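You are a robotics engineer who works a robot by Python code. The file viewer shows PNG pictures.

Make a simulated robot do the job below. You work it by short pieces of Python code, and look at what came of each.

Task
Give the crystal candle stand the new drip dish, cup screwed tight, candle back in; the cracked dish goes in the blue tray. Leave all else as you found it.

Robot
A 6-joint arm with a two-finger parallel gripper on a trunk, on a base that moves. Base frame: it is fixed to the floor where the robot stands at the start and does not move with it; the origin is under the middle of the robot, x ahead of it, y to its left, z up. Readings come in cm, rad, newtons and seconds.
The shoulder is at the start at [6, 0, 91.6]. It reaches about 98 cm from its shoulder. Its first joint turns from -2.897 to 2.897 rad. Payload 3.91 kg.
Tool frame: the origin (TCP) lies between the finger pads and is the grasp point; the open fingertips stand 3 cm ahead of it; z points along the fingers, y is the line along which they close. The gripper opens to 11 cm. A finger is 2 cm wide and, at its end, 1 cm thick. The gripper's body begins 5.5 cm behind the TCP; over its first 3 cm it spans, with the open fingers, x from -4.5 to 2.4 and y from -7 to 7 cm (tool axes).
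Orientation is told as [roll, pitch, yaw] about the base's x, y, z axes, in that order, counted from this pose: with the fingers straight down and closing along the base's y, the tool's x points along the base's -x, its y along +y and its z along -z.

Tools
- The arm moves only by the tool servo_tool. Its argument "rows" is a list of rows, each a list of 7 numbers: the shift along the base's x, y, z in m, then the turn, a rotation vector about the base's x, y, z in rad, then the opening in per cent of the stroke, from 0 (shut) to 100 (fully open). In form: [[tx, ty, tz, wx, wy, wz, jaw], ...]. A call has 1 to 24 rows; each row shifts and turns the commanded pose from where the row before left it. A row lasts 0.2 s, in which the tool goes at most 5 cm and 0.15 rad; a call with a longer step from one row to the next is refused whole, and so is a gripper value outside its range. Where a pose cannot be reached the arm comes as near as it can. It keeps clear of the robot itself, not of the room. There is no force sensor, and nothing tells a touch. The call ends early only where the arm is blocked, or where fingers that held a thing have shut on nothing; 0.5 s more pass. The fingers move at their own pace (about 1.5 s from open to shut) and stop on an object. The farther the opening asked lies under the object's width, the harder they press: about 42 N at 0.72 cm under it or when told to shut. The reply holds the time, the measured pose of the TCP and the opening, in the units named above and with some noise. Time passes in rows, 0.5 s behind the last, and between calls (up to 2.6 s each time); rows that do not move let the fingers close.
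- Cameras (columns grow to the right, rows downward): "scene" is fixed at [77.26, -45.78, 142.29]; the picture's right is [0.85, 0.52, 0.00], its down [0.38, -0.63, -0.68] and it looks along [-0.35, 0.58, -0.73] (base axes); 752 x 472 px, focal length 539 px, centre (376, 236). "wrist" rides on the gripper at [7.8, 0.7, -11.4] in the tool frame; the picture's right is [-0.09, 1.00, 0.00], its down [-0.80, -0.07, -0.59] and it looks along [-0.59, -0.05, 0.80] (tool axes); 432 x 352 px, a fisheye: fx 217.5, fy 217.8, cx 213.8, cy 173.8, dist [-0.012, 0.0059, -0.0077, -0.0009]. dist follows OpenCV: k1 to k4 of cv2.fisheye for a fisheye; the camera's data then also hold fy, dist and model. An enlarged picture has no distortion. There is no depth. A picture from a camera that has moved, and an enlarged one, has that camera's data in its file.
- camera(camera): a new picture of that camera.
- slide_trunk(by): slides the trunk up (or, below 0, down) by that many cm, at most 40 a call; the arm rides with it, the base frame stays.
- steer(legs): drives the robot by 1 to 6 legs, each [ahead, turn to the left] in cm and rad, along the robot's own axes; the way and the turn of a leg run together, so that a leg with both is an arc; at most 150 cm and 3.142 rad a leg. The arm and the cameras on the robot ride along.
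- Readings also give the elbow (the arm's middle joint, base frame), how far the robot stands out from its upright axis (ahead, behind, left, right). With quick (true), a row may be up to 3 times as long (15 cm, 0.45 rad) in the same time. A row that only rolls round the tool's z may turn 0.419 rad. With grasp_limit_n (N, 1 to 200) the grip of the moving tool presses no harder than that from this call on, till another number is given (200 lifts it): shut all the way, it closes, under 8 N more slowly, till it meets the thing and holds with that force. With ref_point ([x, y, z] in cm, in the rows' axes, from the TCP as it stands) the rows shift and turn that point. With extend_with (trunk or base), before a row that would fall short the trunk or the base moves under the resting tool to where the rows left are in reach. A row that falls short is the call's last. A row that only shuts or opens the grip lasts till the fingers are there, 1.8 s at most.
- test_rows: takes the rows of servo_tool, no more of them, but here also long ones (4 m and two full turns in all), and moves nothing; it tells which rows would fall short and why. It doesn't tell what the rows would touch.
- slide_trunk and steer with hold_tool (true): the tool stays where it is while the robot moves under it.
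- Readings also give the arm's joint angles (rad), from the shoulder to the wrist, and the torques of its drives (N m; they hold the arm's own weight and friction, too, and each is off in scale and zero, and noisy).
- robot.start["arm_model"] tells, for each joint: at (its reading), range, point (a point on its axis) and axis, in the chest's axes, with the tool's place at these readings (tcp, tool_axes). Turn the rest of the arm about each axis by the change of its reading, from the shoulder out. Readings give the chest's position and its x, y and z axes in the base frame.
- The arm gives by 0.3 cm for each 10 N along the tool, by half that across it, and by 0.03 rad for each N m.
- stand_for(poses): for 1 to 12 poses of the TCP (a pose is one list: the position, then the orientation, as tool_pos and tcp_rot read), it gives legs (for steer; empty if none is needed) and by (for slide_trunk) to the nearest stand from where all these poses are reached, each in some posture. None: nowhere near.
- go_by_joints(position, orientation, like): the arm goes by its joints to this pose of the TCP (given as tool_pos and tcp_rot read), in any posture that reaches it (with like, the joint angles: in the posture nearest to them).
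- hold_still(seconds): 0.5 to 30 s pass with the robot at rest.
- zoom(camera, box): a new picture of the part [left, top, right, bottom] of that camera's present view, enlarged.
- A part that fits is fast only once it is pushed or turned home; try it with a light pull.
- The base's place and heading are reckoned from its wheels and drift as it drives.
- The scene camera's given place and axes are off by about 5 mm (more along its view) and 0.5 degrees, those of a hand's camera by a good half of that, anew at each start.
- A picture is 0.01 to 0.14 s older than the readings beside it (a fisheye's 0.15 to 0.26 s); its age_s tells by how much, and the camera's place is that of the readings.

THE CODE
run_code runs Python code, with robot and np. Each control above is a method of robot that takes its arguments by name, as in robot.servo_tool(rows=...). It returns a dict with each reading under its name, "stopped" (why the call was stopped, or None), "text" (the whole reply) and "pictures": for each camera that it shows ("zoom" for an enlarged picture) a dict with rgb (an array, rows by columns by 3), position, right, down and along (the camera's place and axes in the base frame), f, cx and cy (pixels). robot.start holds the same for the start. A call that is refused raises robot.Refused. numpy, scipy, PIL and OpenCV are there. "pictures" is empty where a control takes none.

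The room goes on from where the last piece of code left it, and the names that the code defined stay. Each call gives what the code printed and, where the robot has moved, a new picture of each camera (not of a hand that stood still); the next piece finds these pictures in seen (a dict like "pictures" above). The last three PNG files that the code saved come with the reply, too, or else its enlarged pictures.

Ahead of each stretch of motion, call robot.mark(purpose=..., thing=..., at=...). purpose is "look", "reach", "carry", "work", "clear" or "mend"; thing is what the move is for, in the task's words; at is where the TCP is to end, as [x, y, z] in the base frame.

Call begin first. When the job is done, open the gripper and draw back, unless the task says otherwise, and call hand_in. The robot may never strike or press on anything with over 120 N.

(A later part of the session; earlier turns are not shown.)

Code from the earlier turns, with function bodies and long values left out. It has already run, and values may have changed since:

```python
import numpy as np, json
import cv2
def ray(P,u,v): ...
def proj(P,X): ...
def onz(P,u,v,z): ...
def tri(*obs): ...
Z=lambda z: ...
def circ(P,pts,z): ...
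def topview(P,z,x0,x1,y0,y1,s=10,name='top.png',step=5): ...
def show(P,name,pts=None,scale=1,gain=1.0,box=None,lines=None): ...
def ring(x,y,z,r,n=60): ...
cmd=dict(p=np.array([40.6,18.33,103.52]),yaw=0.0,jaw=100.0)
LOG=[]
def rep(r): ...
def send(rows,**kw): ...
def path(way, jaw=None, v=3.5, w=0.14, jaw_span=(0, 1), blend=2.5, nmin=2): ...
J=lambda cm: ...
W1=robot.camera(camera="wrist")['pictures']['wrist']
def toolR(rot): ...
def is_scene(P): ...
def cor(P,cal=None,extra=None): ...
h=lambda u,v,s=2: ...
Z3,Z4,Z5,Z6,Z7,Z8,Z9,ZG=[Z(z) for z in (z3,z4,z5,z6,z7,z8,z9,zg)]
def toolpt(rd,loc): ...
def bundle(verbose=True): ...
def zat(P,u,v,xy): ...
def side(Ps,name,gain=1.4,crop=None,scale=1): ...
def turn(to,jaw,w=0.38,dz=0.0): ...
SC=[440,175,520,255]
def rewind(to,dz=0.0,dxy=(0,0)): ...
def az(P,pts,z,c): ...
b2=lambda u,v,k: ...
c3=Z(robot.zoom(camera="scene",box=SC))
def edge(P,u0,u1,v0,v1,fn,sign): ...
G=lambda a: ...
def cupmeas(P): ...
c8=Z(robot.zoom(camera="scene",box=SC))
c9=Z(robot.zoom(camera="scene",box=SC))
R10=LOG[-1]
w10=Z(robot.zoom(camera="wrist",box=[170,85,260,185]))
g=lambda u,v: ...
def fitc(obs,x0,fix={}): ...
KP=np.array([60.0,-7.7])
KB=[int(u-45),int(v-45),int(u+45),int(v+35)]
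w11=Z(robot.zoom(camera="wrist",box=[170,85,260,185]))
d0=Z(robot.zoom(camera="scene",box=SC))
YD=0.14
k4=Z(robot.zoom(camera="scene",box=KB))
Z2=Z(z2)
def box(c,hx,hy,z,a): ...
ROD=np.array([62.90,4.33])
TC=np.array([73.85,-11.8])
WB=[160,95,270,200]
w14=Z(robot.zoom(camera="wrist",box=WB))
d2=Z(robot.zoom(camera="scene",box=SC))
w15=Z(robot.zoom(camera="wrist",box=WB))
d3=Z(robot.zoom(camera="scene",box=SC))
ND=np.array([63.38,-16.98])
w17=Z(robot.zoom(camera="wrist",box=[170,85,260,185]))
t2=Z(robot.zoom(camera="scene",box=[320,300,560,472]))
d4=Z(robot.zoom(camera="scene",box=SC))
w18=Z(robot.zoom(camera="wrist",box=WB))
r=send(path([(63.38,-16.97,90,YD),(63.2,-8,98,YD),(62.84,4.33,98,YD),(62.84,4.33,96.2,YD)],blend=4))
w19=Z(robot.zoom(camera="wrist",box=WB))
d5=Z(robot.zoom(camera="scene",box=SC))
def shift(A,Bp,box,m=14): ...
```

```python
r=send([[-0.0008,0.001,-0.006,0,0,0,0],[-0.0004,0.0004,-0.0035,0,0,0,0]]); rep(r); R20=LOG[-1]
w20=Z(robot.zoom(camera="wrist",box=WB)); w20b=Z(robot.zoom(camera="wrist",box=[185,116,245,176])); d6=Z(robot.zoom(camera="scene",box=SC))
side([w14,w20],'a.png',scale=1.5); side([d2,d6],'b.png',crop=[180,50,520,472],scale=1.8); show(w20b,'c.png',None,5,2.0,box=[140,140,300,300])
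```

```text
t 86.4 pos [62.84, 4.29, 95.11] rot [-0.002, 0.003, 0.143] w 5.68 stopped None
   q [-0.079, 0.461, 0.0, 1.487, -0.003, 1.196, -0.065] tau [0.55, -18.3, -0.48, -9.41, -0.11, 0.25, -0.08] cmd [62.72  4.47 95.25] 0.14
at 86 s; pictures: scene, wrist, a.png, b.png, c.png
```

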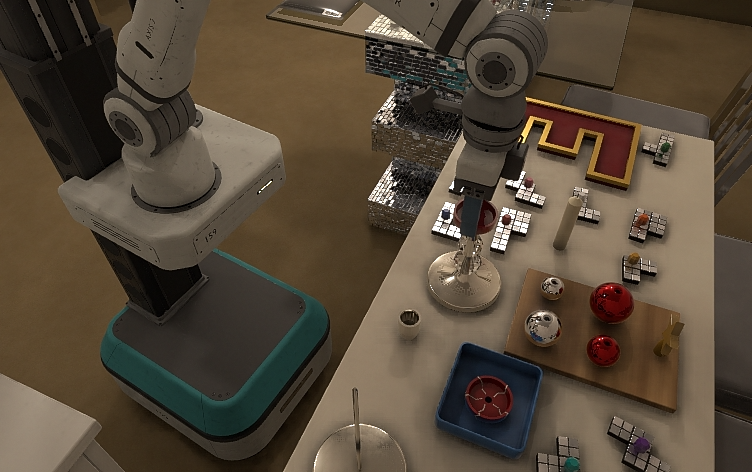

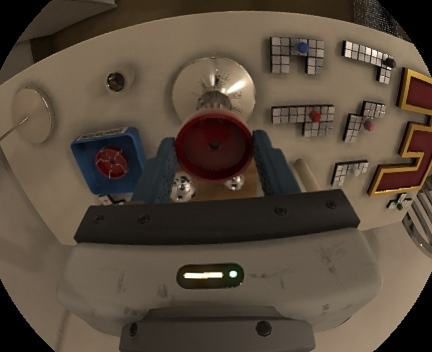

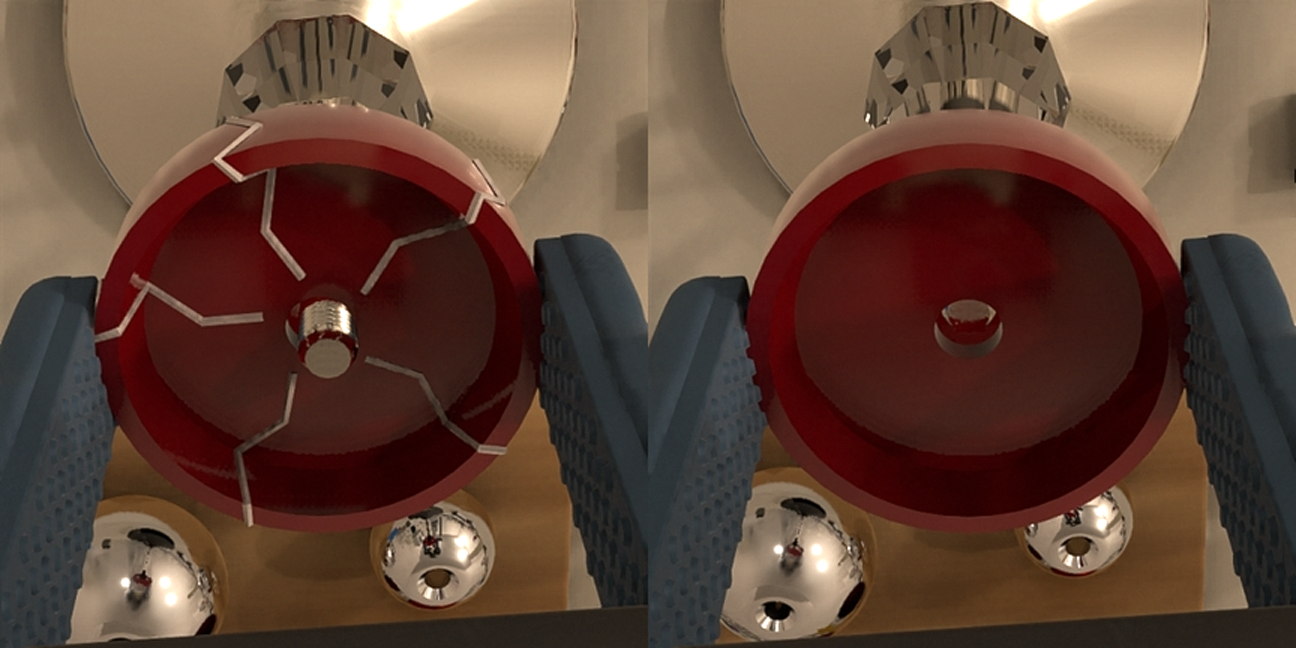

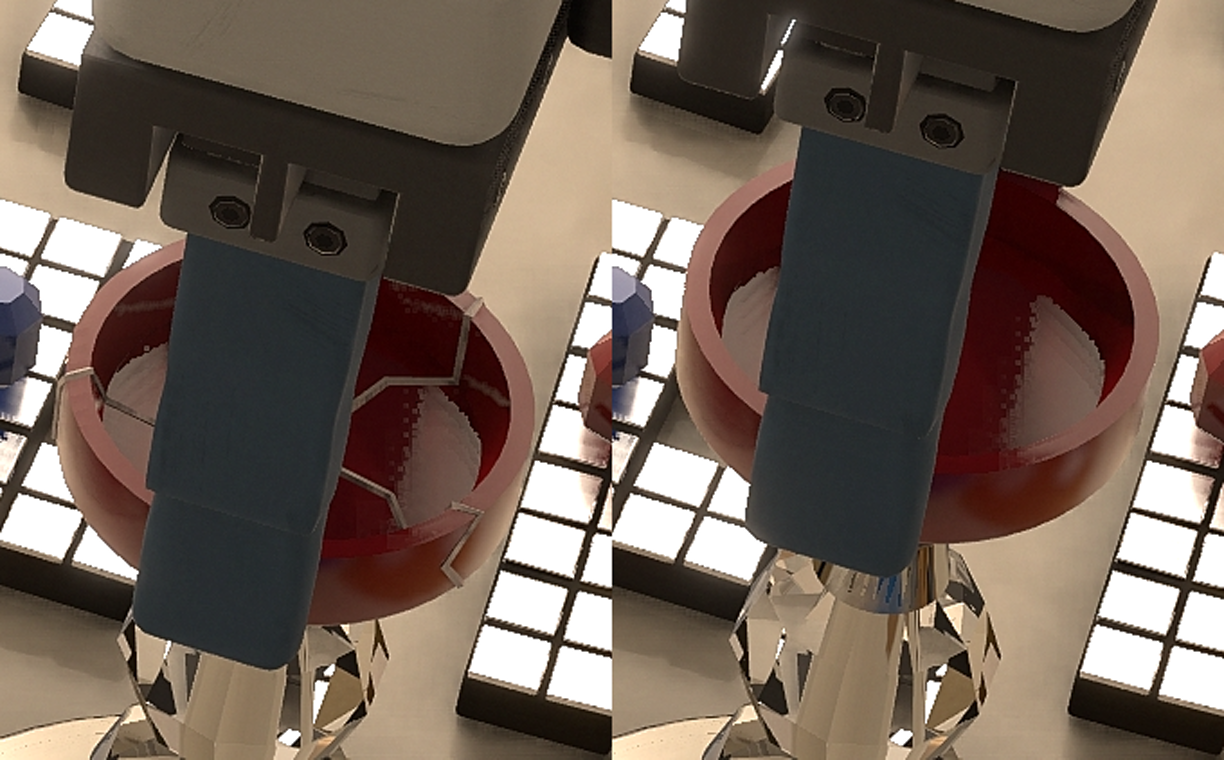

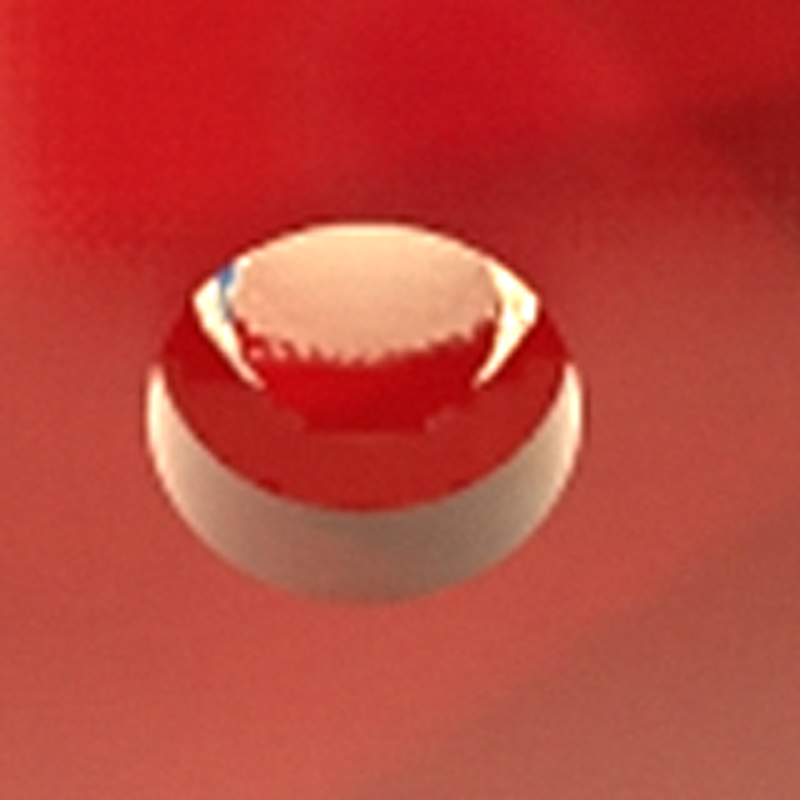

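```python
r=send([[0,0,-d,0,0,0,0] for d in (0.003,0.004,0.004,0.003)]); rep(r); R21=LOG[-1]
w21=Z(robot.zoom(camera="wrist",box=WB)); d7=Z(robot.zoom(camera="scene",box=SC))
side([w14,w21],'a.png',scale=1.5); side([d2,d7],'b.png',crop=[180,50,520,472],scale=1.8)
```

```text
t 87.5 pos [62.86, 4.4, 93.86] rot [-0.002, 0.001, 0.143] w 5.68 stopped None
   q [-0.079, 0.473, 0.0, 1.504, -0.003, 1.166, -0.065] tau [0.4, -17.65, -0.28, -7.81, -0.14, 0.17, -0.04] cmd [62.72  4.47 93.85] 0.14
at 88 s; pictures: scene, wrist, a.png, b.png
```

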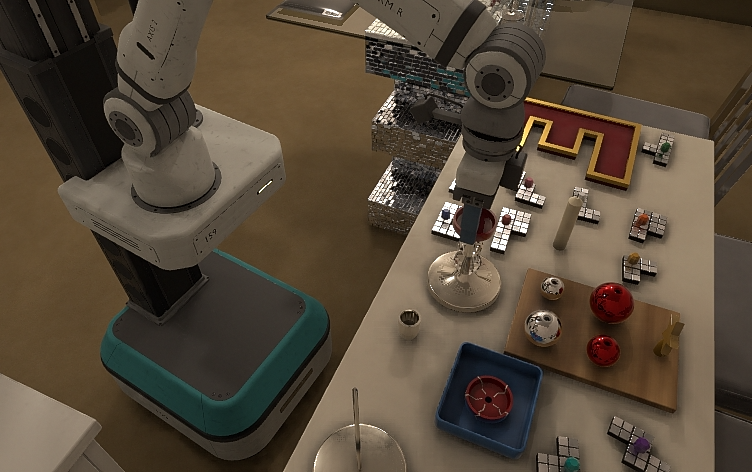

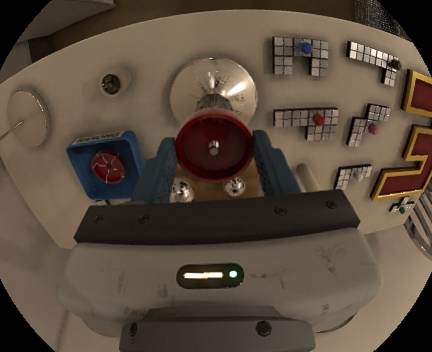

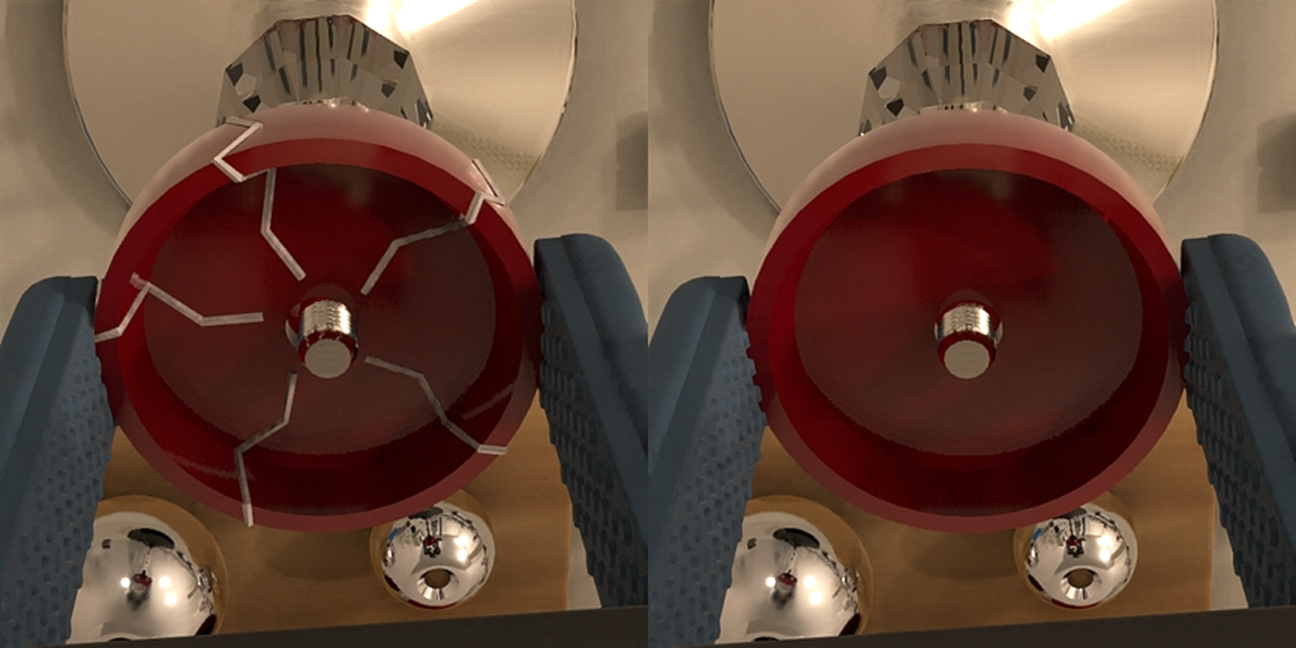

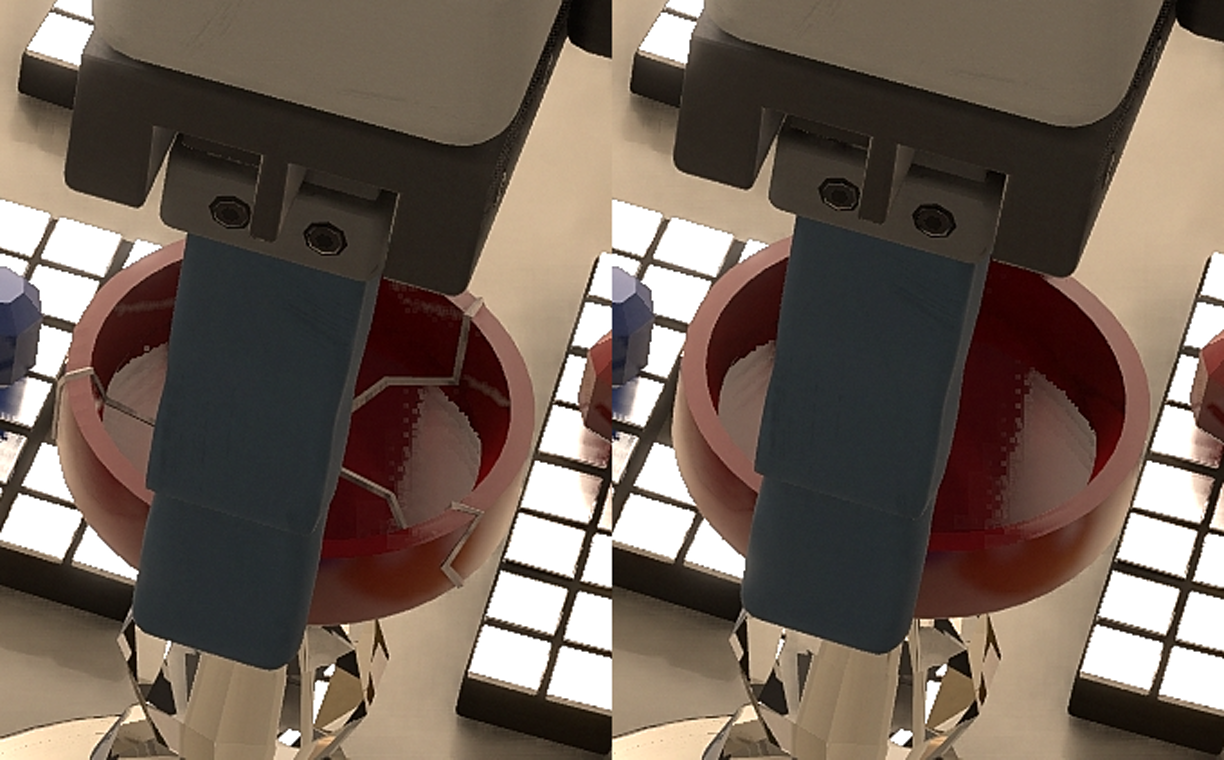

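```python
robot.mark(purpose="clear",thing="new drip dish",at=[62.8,4.4,98])
r=send([[0,0,0,0,0,0,J(7.4)]])
robot.mark(purpose="reach",thing="cup",at=[*KP,82.33])
r=send(path([(*cmd['p'][:2],99.0,YD+0.2),(60.0,-7.75,98.0,1.2),(60.0,-7.75,88.0,1.6),(60.0,-7.75,82.35,1.6)],jaw=J(5.0),blend=3,jaw_span=(0.5,0.7))); rep(r); R22=LOG[-1]
w22=Z(robot.zoom(camera="wrist",box=[170,85,260,185])); k6=Z(robot.zoom(camera="scene",box=KB)); d8=Z(robot.zoom(camera="scene",box=SC))
side([w11,w22],'a.png',scale=1.5); side([k4,k6],'b.png',crop=[200,60,620,420],scale=1.5); side([d0,d8],'c.png',crop=[190,150,500,440],scale=2)
print(shift(k4,k6,[420,140,590,230]), shift(w11,w22,[150,165,280,200]))
```

```text
t 91.6 pos [60.09, -7.67, 82.18] rot [-0.002, -0.001, 1.603] w 5.0 stopped None
   q [0.143, 0.548, 0.0, 1.731, 0.002, 0.862, -1.745] tau [0.75, -19.49, -0.83, -7.19, -0.08, 0.09, -0.09] cmd [60.   -7.75 82.35] 1.6
(0.23, 6.77, 0.97) (4.43, 2.72, 0.94)
at 92 s; pictures: scene, wrist, a.png, b.png, c.png
```

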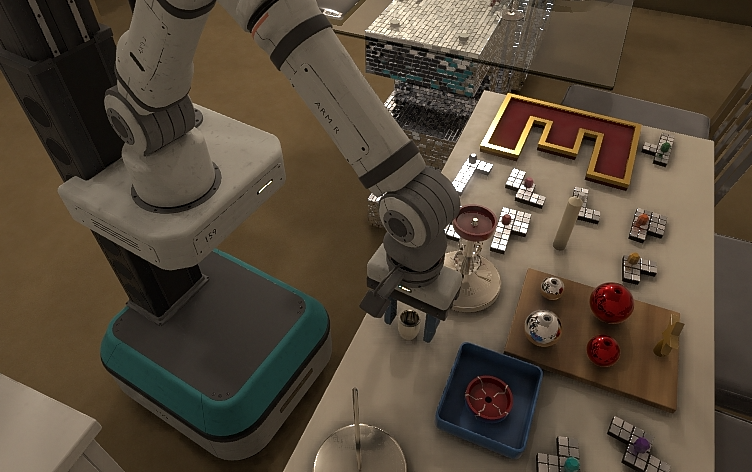

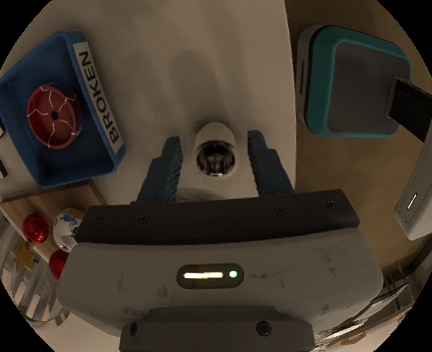

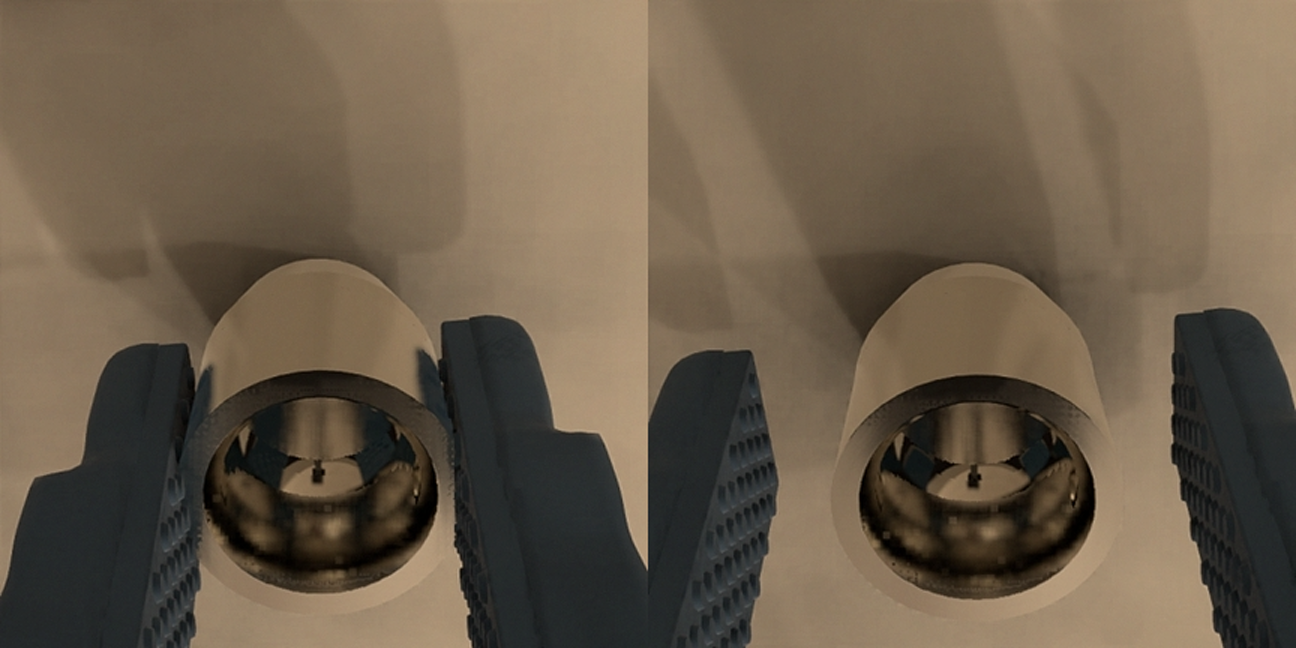

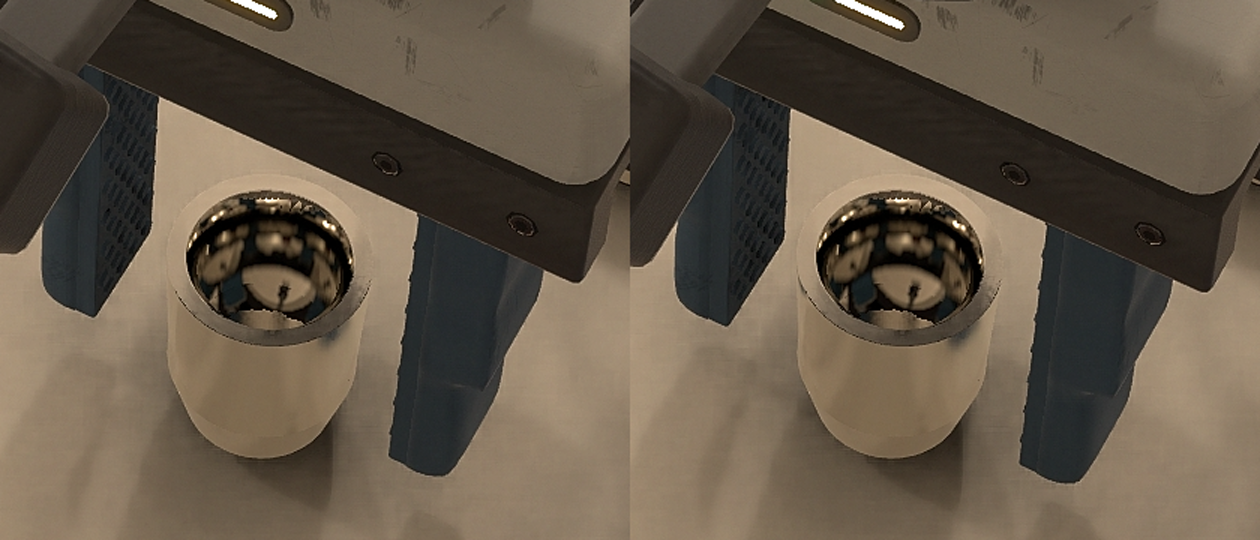

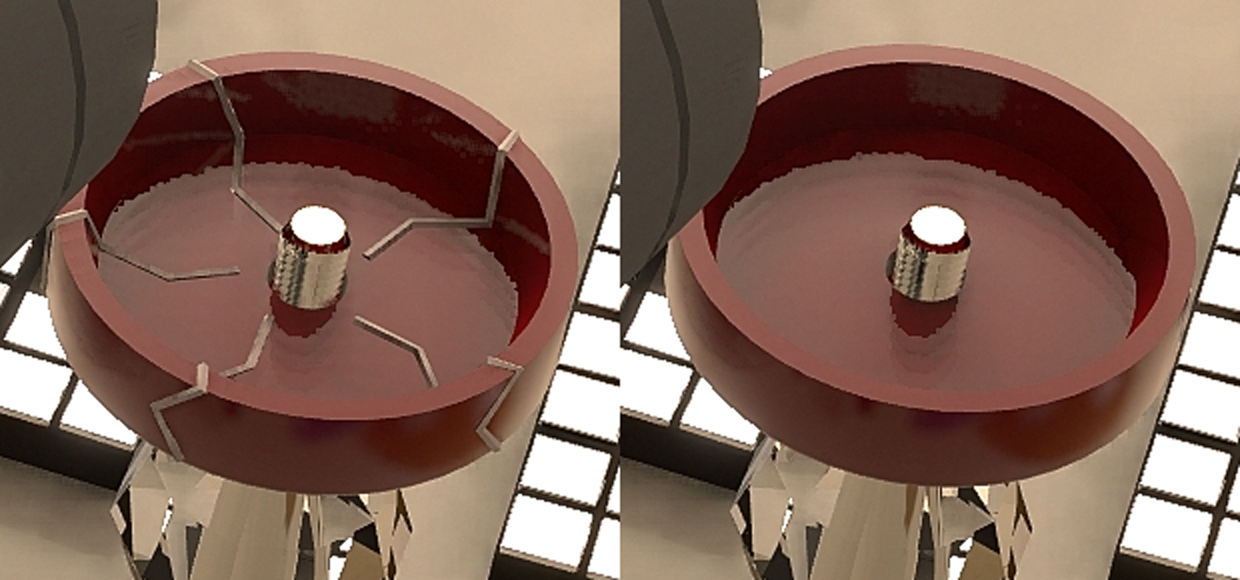

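```python
r=send([[0,0,0,0,0,0,0]],grasp_limit_n=40); rep(r)
robot.mark(purpose="carry",thing="cup",at=[62.88,4.33,95.7])
r=send(path([(60.0,-7.75,89,1.7),(60.0,-7.75,99.5,2.2),(62.82,4.38,99.5,2.85),(62.82,4.38,96.55,2.9)],blend=4)); rep(r); R23=LOG[-1]
w23=Z(robot.zoom(camera="wrist",box=[170,85,260,185])); e1=Z(robot.zoom(camera="scene",box=SC))
side([w10,w23],'a.png',scale=1.5); side([c8,c9,e1],'b.png',crop=[180,50,500,472],scale=1.5)
print(shift(w10,w23,[150,235,280,275]))
print('rim',shift(c8,e1,[360,185,430,215],m=30),shift(c8,c9,[360,185,430,215],m=30),'screw',shift(c8,e1,[320,50,380,110],m=30),shift(c8,c9,[320,50,380,110],m=30))
```

```text
t 92.3 pos [60.06, -7.69, 82.16] rot [-0.002, -0.001, 1.603] w 2.98 stopped None
   q [0.143, 0.548, 0.0, 1.731, 0.002, 0.862, -1.747] tau [0.39, -18.5, -0.55, -7.89, -0.08, 0.09, -0.06] cmd [60.   -7.75 82.35] 1.6
t 95.4 pos [62.84, 4.25, 96.33] rot [0.001, -0.003, 2.897] w 2.97 stopped None
   q [-0.073, 0.457, 0.0, 1.459, 0.0, 1.229, -2.824] tau [0.12, -18.55, -0.49, -9.5, -0.09, 0.11, 0.02] cmd [62.82  4.38 96.55] 2.9
(-4.63, 14.0, 0.42)
rim (1.08, -22.13, 0.94) (6.35, -19.91, 0.96) screw (4.65, -18.04, 0.89) (9.16, -24.85, 0.91)
at 95 s; pictures: scene, wrist, a.png, b.png
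```

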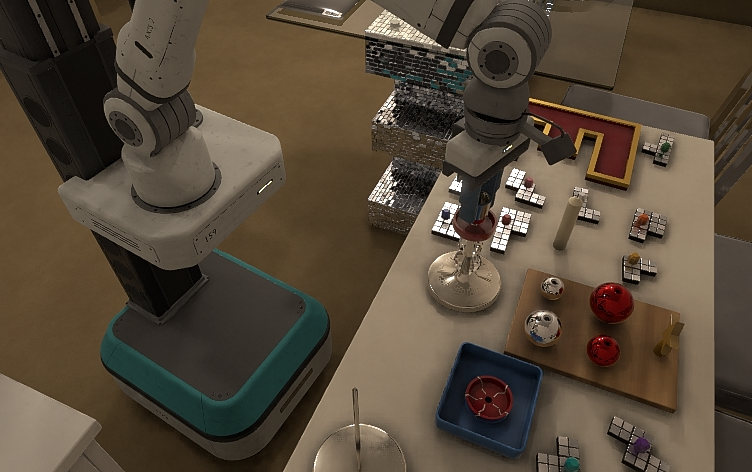

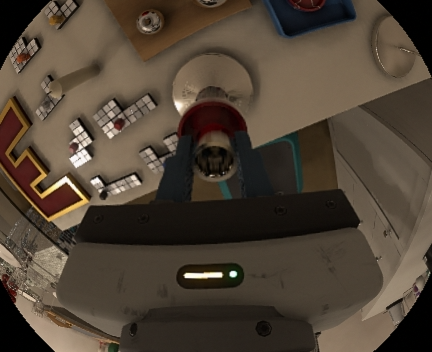

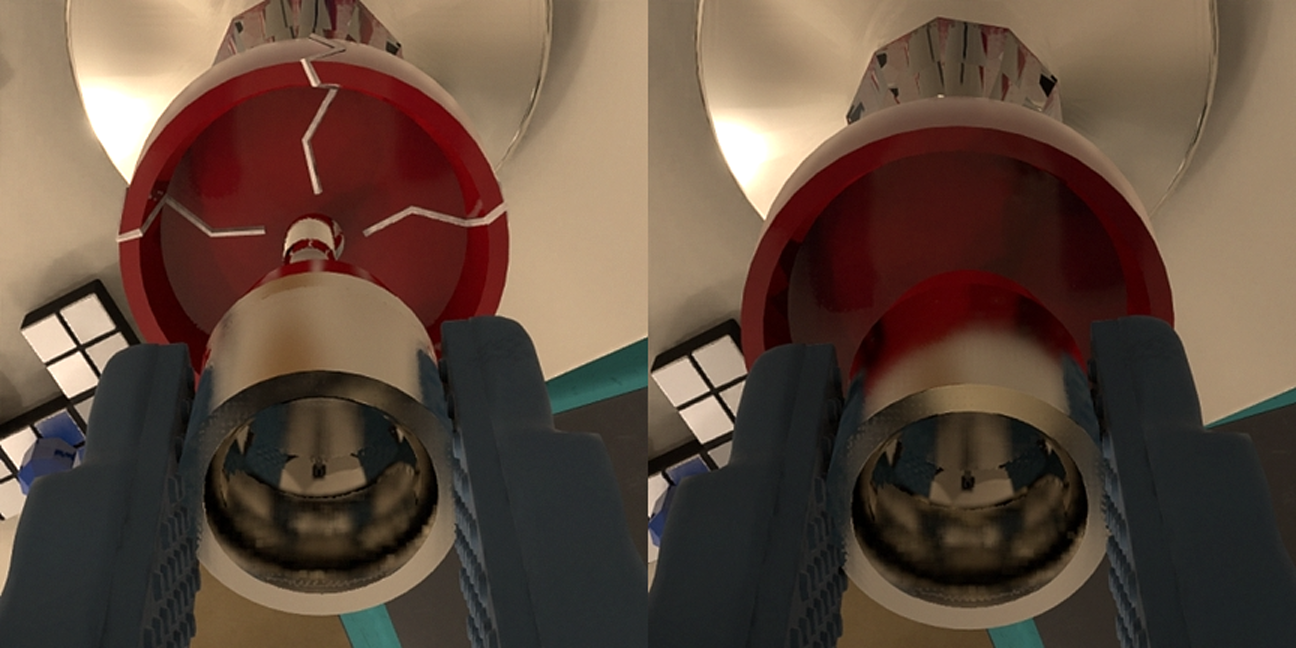

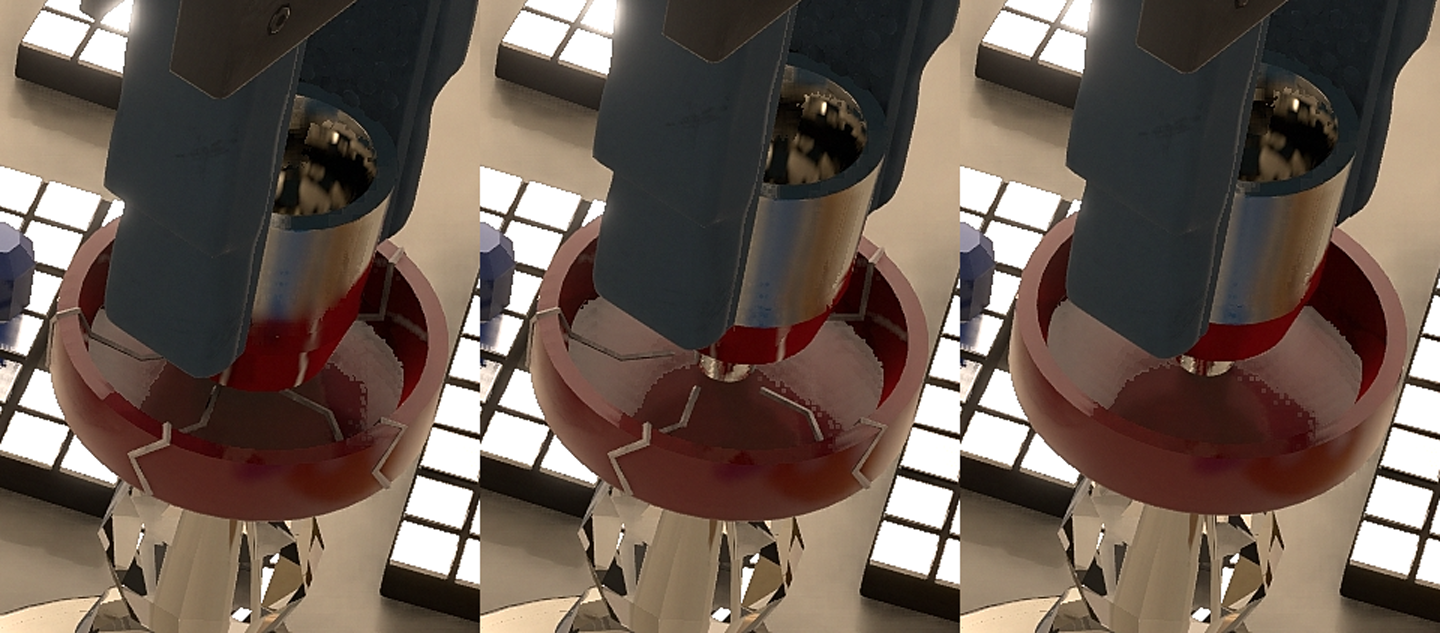

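```python
q=lambda u,v:((u-648)/1.5,v/1.5)
ci=fitc([(w23,*q(*p)) for p in [(851,508),(1087,508),(969,410),(969,606)]],[62.9,4.2,95.9,1.28],{3:1.284})
q0=lambda u,v:(u/1.5,v/1.5)
ci0=fitc([(w10,*q0(*p)) for p in [(204,495),(438,495),(321,397),(321,592)]],[62.9,4.2,98.9,1.28],{3:1.284})
print(ci,ci0,np.array(R23['tool_pos']),R10['tool_pos'])
for z in (95.85,95.95): print(fitc([(w23,*q(*p)) for p in [(851,508),(1087,508),(969,410),(969,606)]],[62.9,4.2,95.9,1.28],{2:z}))
print('dish',fitc([(w23,*q(*p)) for p in [(742,325),(1172,318),(957,126),(800,187),(1115,187)]],[62.9,4.3,91.77,2.95],{2:91.77}))
print(proj(cor(e1),[[*ROD,95.3],[*ROD,95.98],[ROD[0]+0.1,ROD[1],95.98],[ROD[0],ROD[1]+0.1,95.98]]))
show(cor(w23),'a.png',None,2,1.6,lines=[ring(*ROD,91.77,2.95),ring(*ROD,95.9,1.284)])
show(cor(e1),'b.png',None,2,1.6,box=[180,50,520,420],lines=[ring(*ROD,91.77,2.95),ring(*ROD,96.0,1.6),ring(*ROD,92.2,1.2)])
show(cor(c8),'c.png',None,2,1.6,box=[180,50,520,420],lines=[ring(*ROD,91.77,2.95),ring(*ROD,95.35,1.6),ring(*ROD,91.55,1.2)])
```

```text
(array([62.894,  4.121, 96.106,  1.284]), 0.002) (array([63.072,  4.286, 98.862,  1.284]), 0.006) [62.84  4.25 96.33] [63.08, 4.21, 99.42]
(array([62.731,  4.174, 95.85 ,  1.312]), 0.002)
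(array([62.795,  4.153, 95.95 ,  1.301]), 0.002)
dish (array([62.849,  4.259, 91.77 ,  2.913]), 0.01)
[[369.535 151.656]
 [373.869 129.065]
 [378.092 130.685]
 [375.723 126.385]]
at 95 s; pictures: a.png, b.png, c.png
```

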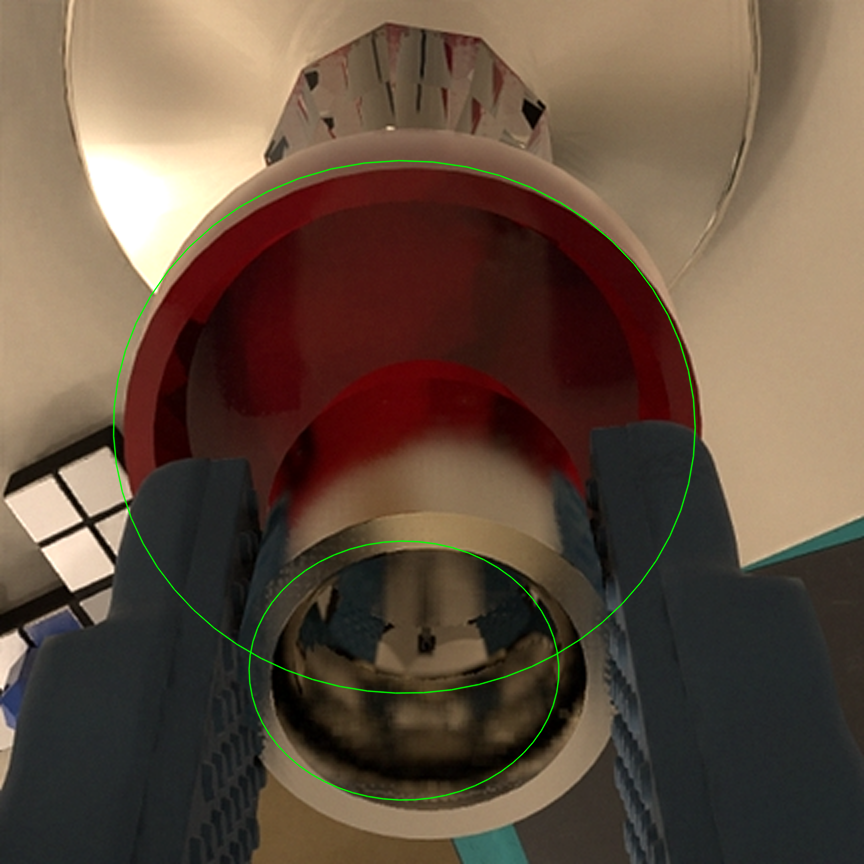

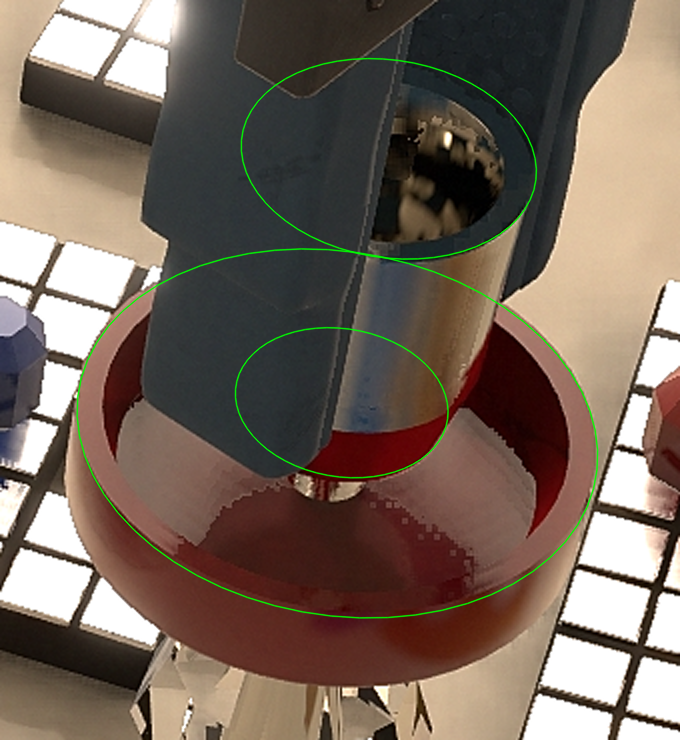

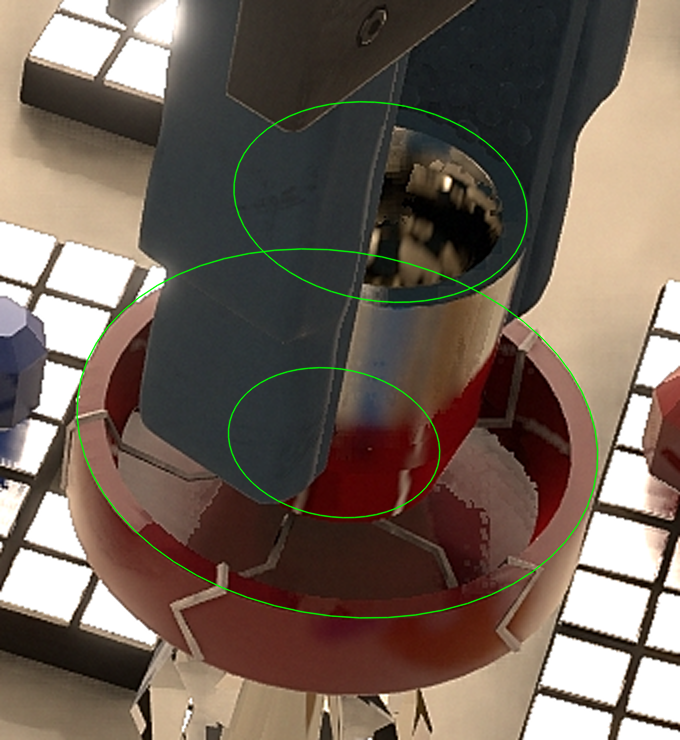

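```python
r=send([[0.0002,0.0012,-0.002,0,0,0,0],[0,0,-0.002,0,0,0,0],[0,0,-0.002,0,0,0,0],[0,0,-0.002,0,0,0,0]]); rep(r); R24=LOG[-1]
w24=Z(robot.zoom(camera="wrist",box=[170,85,260,185])); e2=Z(robot.zoom(camera="scene",box=SC))
side([w23,w24],'a.png',scale=1.5); side([c8,e2],'b.png',crop=[180,50,500,472],scale=1.8)
print('rim',shift(c8,e2,[360,185,430,215],m=30),cupmeas(c8),cupmeas(e2),'stand',shift(d8,e2,[245,405,400,455]))
```

```text
t 96.5 pos [62.91, 4.34, 95.61] rot [0.0, -0.001, 2.897] w 2.98 stopped None
   q [-0.077, 0.461, 0.0, 1.475, 0.0, 1.208, -2.82] tau [-0.03, -17.72, -0.63, -9.24, -0.13, 0.03, -0.05] cmd [62.84  4.5  95.75] 2.9
rim (-1.02, -1.39, 0.96) (309.23, 396.78) (308.32, 393.02) stand (-0.49, 0.02, 0.97)
at 97 s; pictures: scene, wrist, a.png, b.png
```

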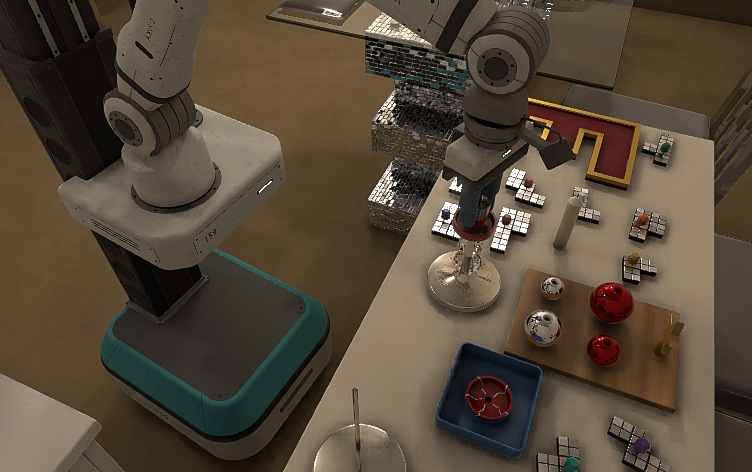

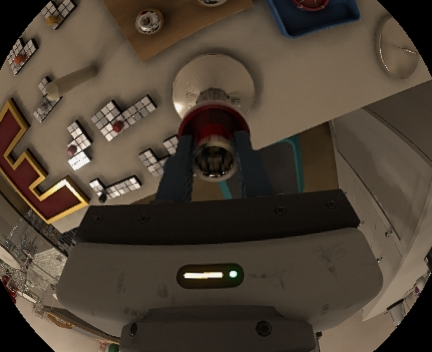

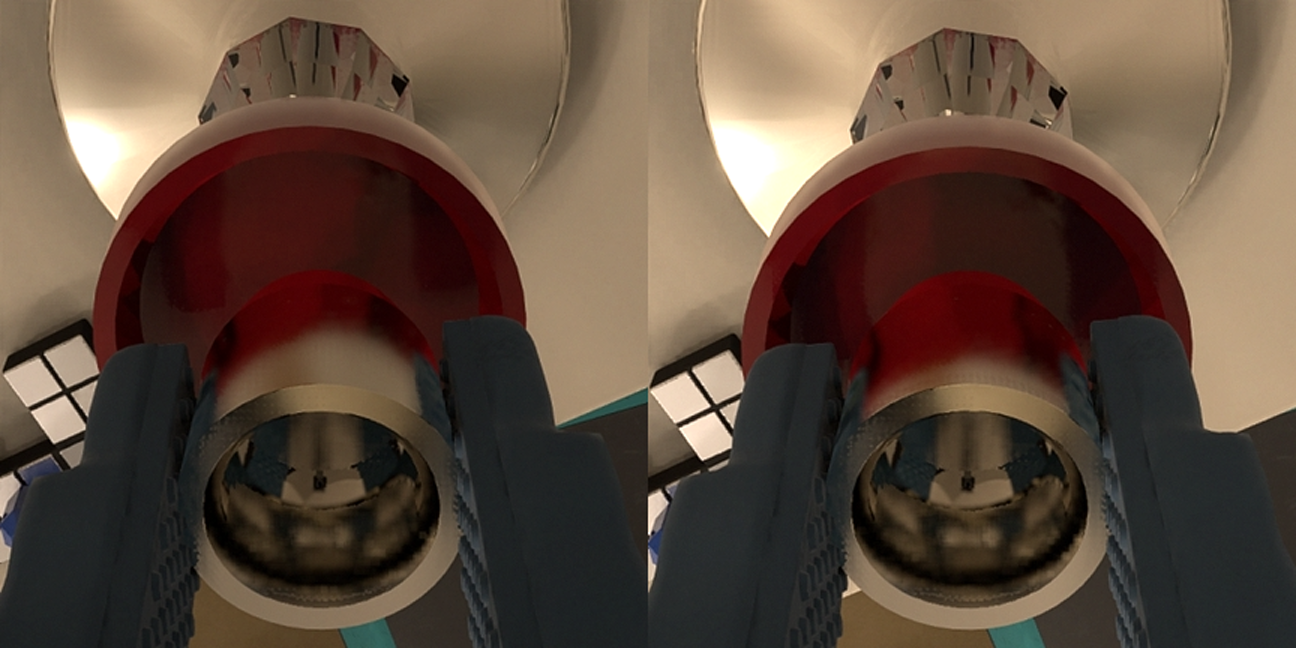

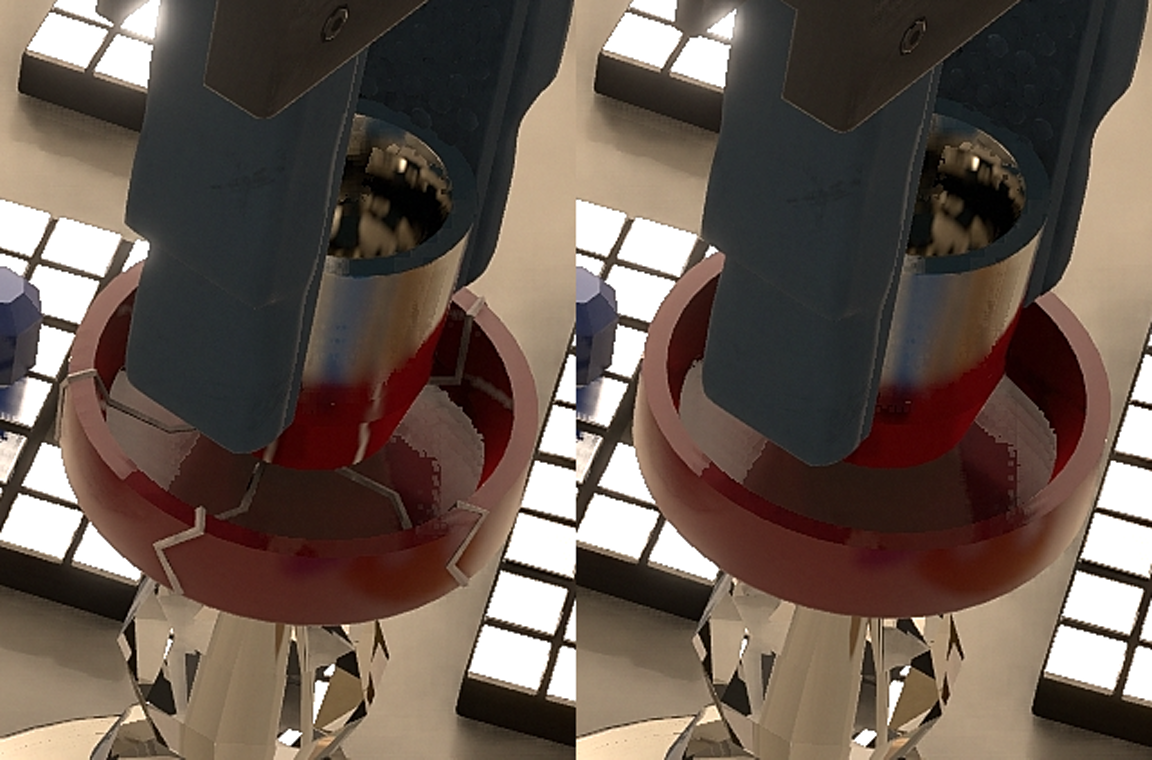

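```python
robot.mark(purpose="work",thing="cup",at=[62.88,4.33,95.2])
r=send([[0,-0.0004,-0.0025,0,0,0,0]]+turn(-2.75,0,w=0.33)); SCR=5.65; rep(r)
e3=Z(robot.zoom(camera="scene",box=SC)); w25=Z(robot.zoom(camera="wrist",box=[170,85,260,185]))
print('stand',shift(d8,e3,[245,405,400,455]))
side([c3,e3],'b.png',crop=[180,50,500,472],scale=1.8); side([w24,w25],'a.png',scale=1.5)
print('left rim',shift(c3,e3,[292,120,320,175]),'right rim',shift(c3,e3,[428,140,450,190]))
```

```text
t 100.9 pos [62.86, 4.33, 95.4] rot [0.001, 0.0, -2.747] w 2.97 stopped None
   q [-0.077, 0.461, 0.0, 1.478, -0.002, 1.204, 2.822] tau [-0.89, -17.78, -0.79, -7.79, 0.28, 0.31, 0.0] cmd [62.84  4.46 95.5 ] -2.75
stand (-0.62, 0.17, 0.98)
left rim (-0.5, -1.74, 0.98) right rim (0.19, -1.66, 0.99)
at 101 s; pictures: scene, wrist, b.png, a.png
```

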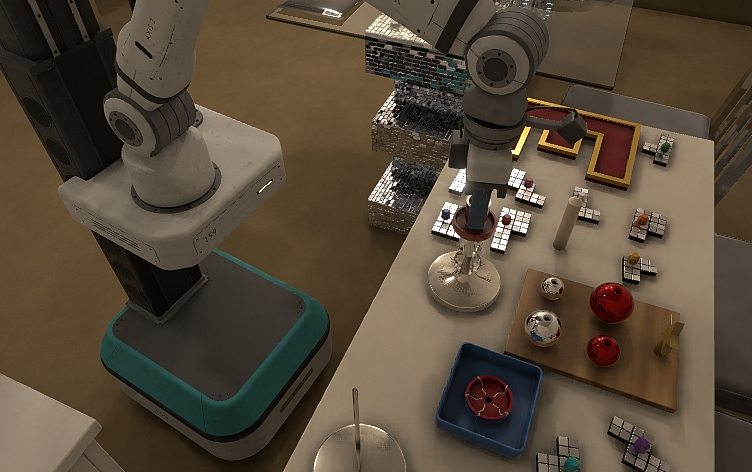

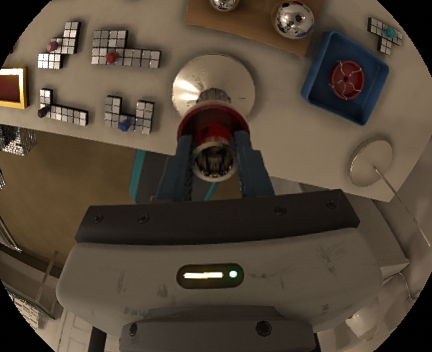

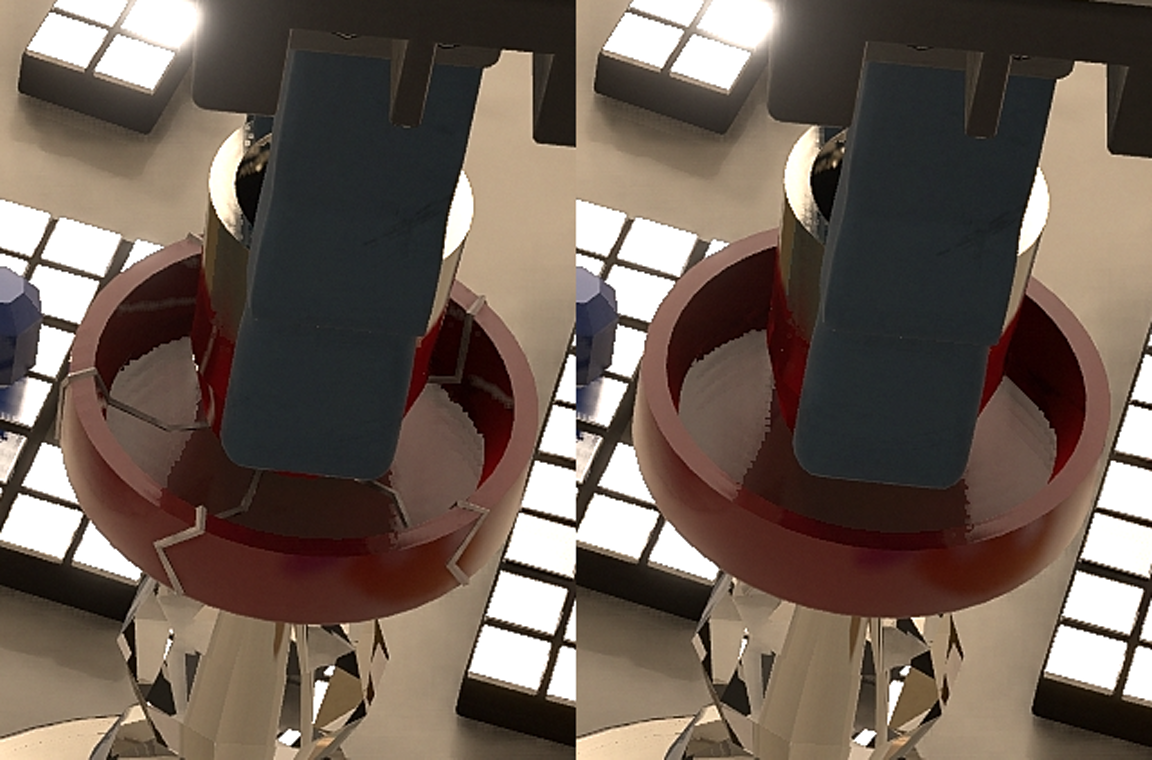

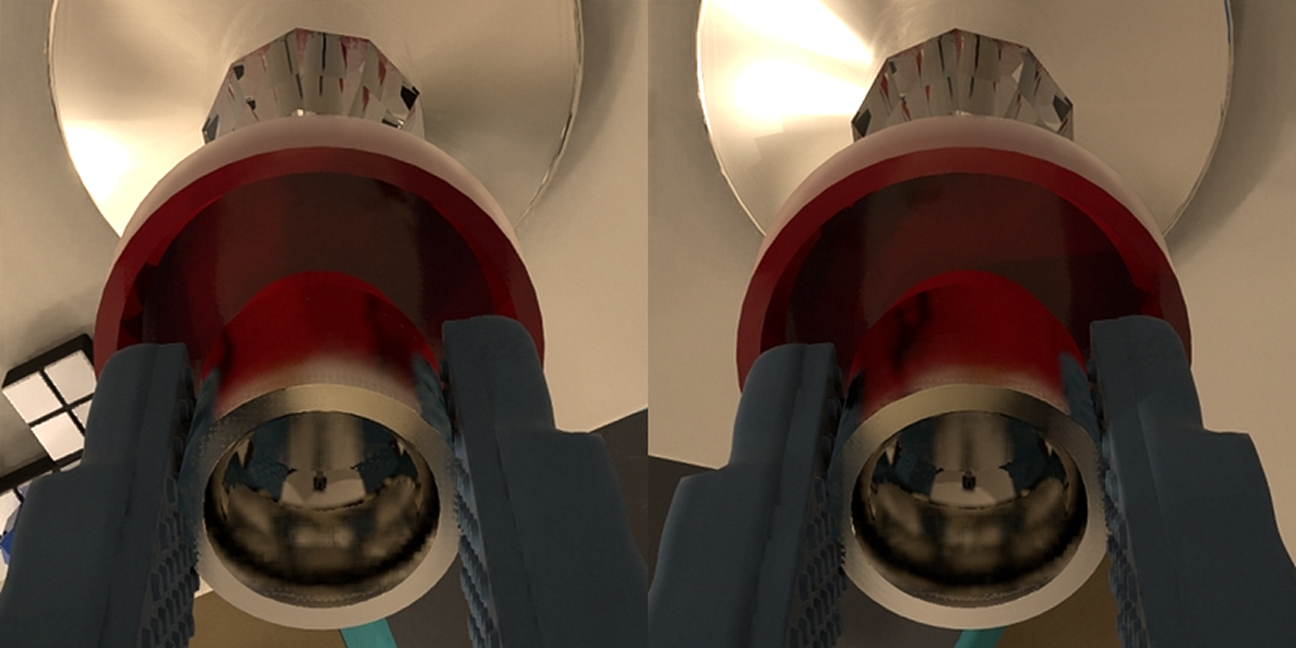

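```python
def regrip(to,up=0.15,dy=0.0):
    o=J(4.4)
    return send([[0,0,0,0,0,0,o],[0,dy/100,up/100,0,0,0.12,o]]+[[0,0,0,0,0,x[5]*(to-cmd['yaw']-0.12)/(to-cmd['yaw']),o] for x in turn(to,o,w=0.41)]+[[0,0,0,0,0,0,0]])
def screw(to,down=0.15,w=0.38):
    return send([[0,0,-down/100,0,0,-0.1,0]]+[[0,0,0,0,0,x[5]*(to-cmd['yaw']+0.1)/(to-cmd['yaw']),0] for x in turn(to,0,w=w)])
E=[e3]
for k in range(2):
    r=regrip(2.9,dy=-0.06 if k==0 else 0); rep(r)
    r=screw(-2.75); SCR+=5.65; rep(r)
    e=Z(robot.zoom(camera="scene",box=SC)); E.append(e)
    st_=shift(d8,e,[245,405,400,455]); print('stand',st_,'left rim',shift(e3,e,[292,120,320,175],20),'right rim',shift(e3,e,[428,140,450,190],20))
    if st_[2]<0.9: break
side(E,'b.png',crop=[180,50,500,472],scale=1.5)
```

```text
t 105.8 pos [62.89, 4.36, 95.38] rot [0.0, 0.001, 2.903] w 2.97 stopped None
   q [-0.075, 0.461, 0.0, 1.478, 0.002, 1.203, -2.829] tau [1.61, -18.91, -0.4, -8.68, -0.49, 0.3, -0.04] cmd [62.84  4.4  95.65] 2.9
t 109.6 pos [62.98, 4.32, 95.28] rot [0.0, -0.001, -2.752] w 2.97 stopped None
   q [-0.077, 0.463, 0.0, 1.48, -0.002, 1.201, 2.827] tau [-1.18, -18.48, -0.49, -8.14, 0.26, 0.29, -0.02] cmd [62.84  4.4  95.5 ] -2.75
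stand (-0.7, 0.14, 0.98) left rim (-0.39, 3.8, 0.98) right rim (0.06, 4.08, 0.97)
t 114.8 pos [62.82, 4.31, 95.64] rot [0.002, 0.001, 2.906] w 2.95 stopped None
   q [-0.077, 0.459, 0.0, 1.478, 0.0, 1.203, -2.829] tau [0.89, -17.77, -0.69, -8.93, -0.25, -0.02, -0.03] cmd [62.84  4.4  95.65] 2.9
t 118.6 pos [62.9, 4.38, 95.5] rot [0.0, 0.001, -2.745] w 2.95 stopped None
   q [-0.075, 0.461, 0.0, 1.478, 0.002, 1.201, 2.82] tau [0.52, -16.41, -0.16, -6.86, -0.19, -0.05, -0.07] cmd [62.84  4.4  95.5 ] -2.75
stand (-0.74, 0.16, 0.98) left rim (-1.19, 7.55, 0.99) right rim (-0.65, 8.49, 0.95)
at 119 s; pictures: scene, wrist, b.png
```

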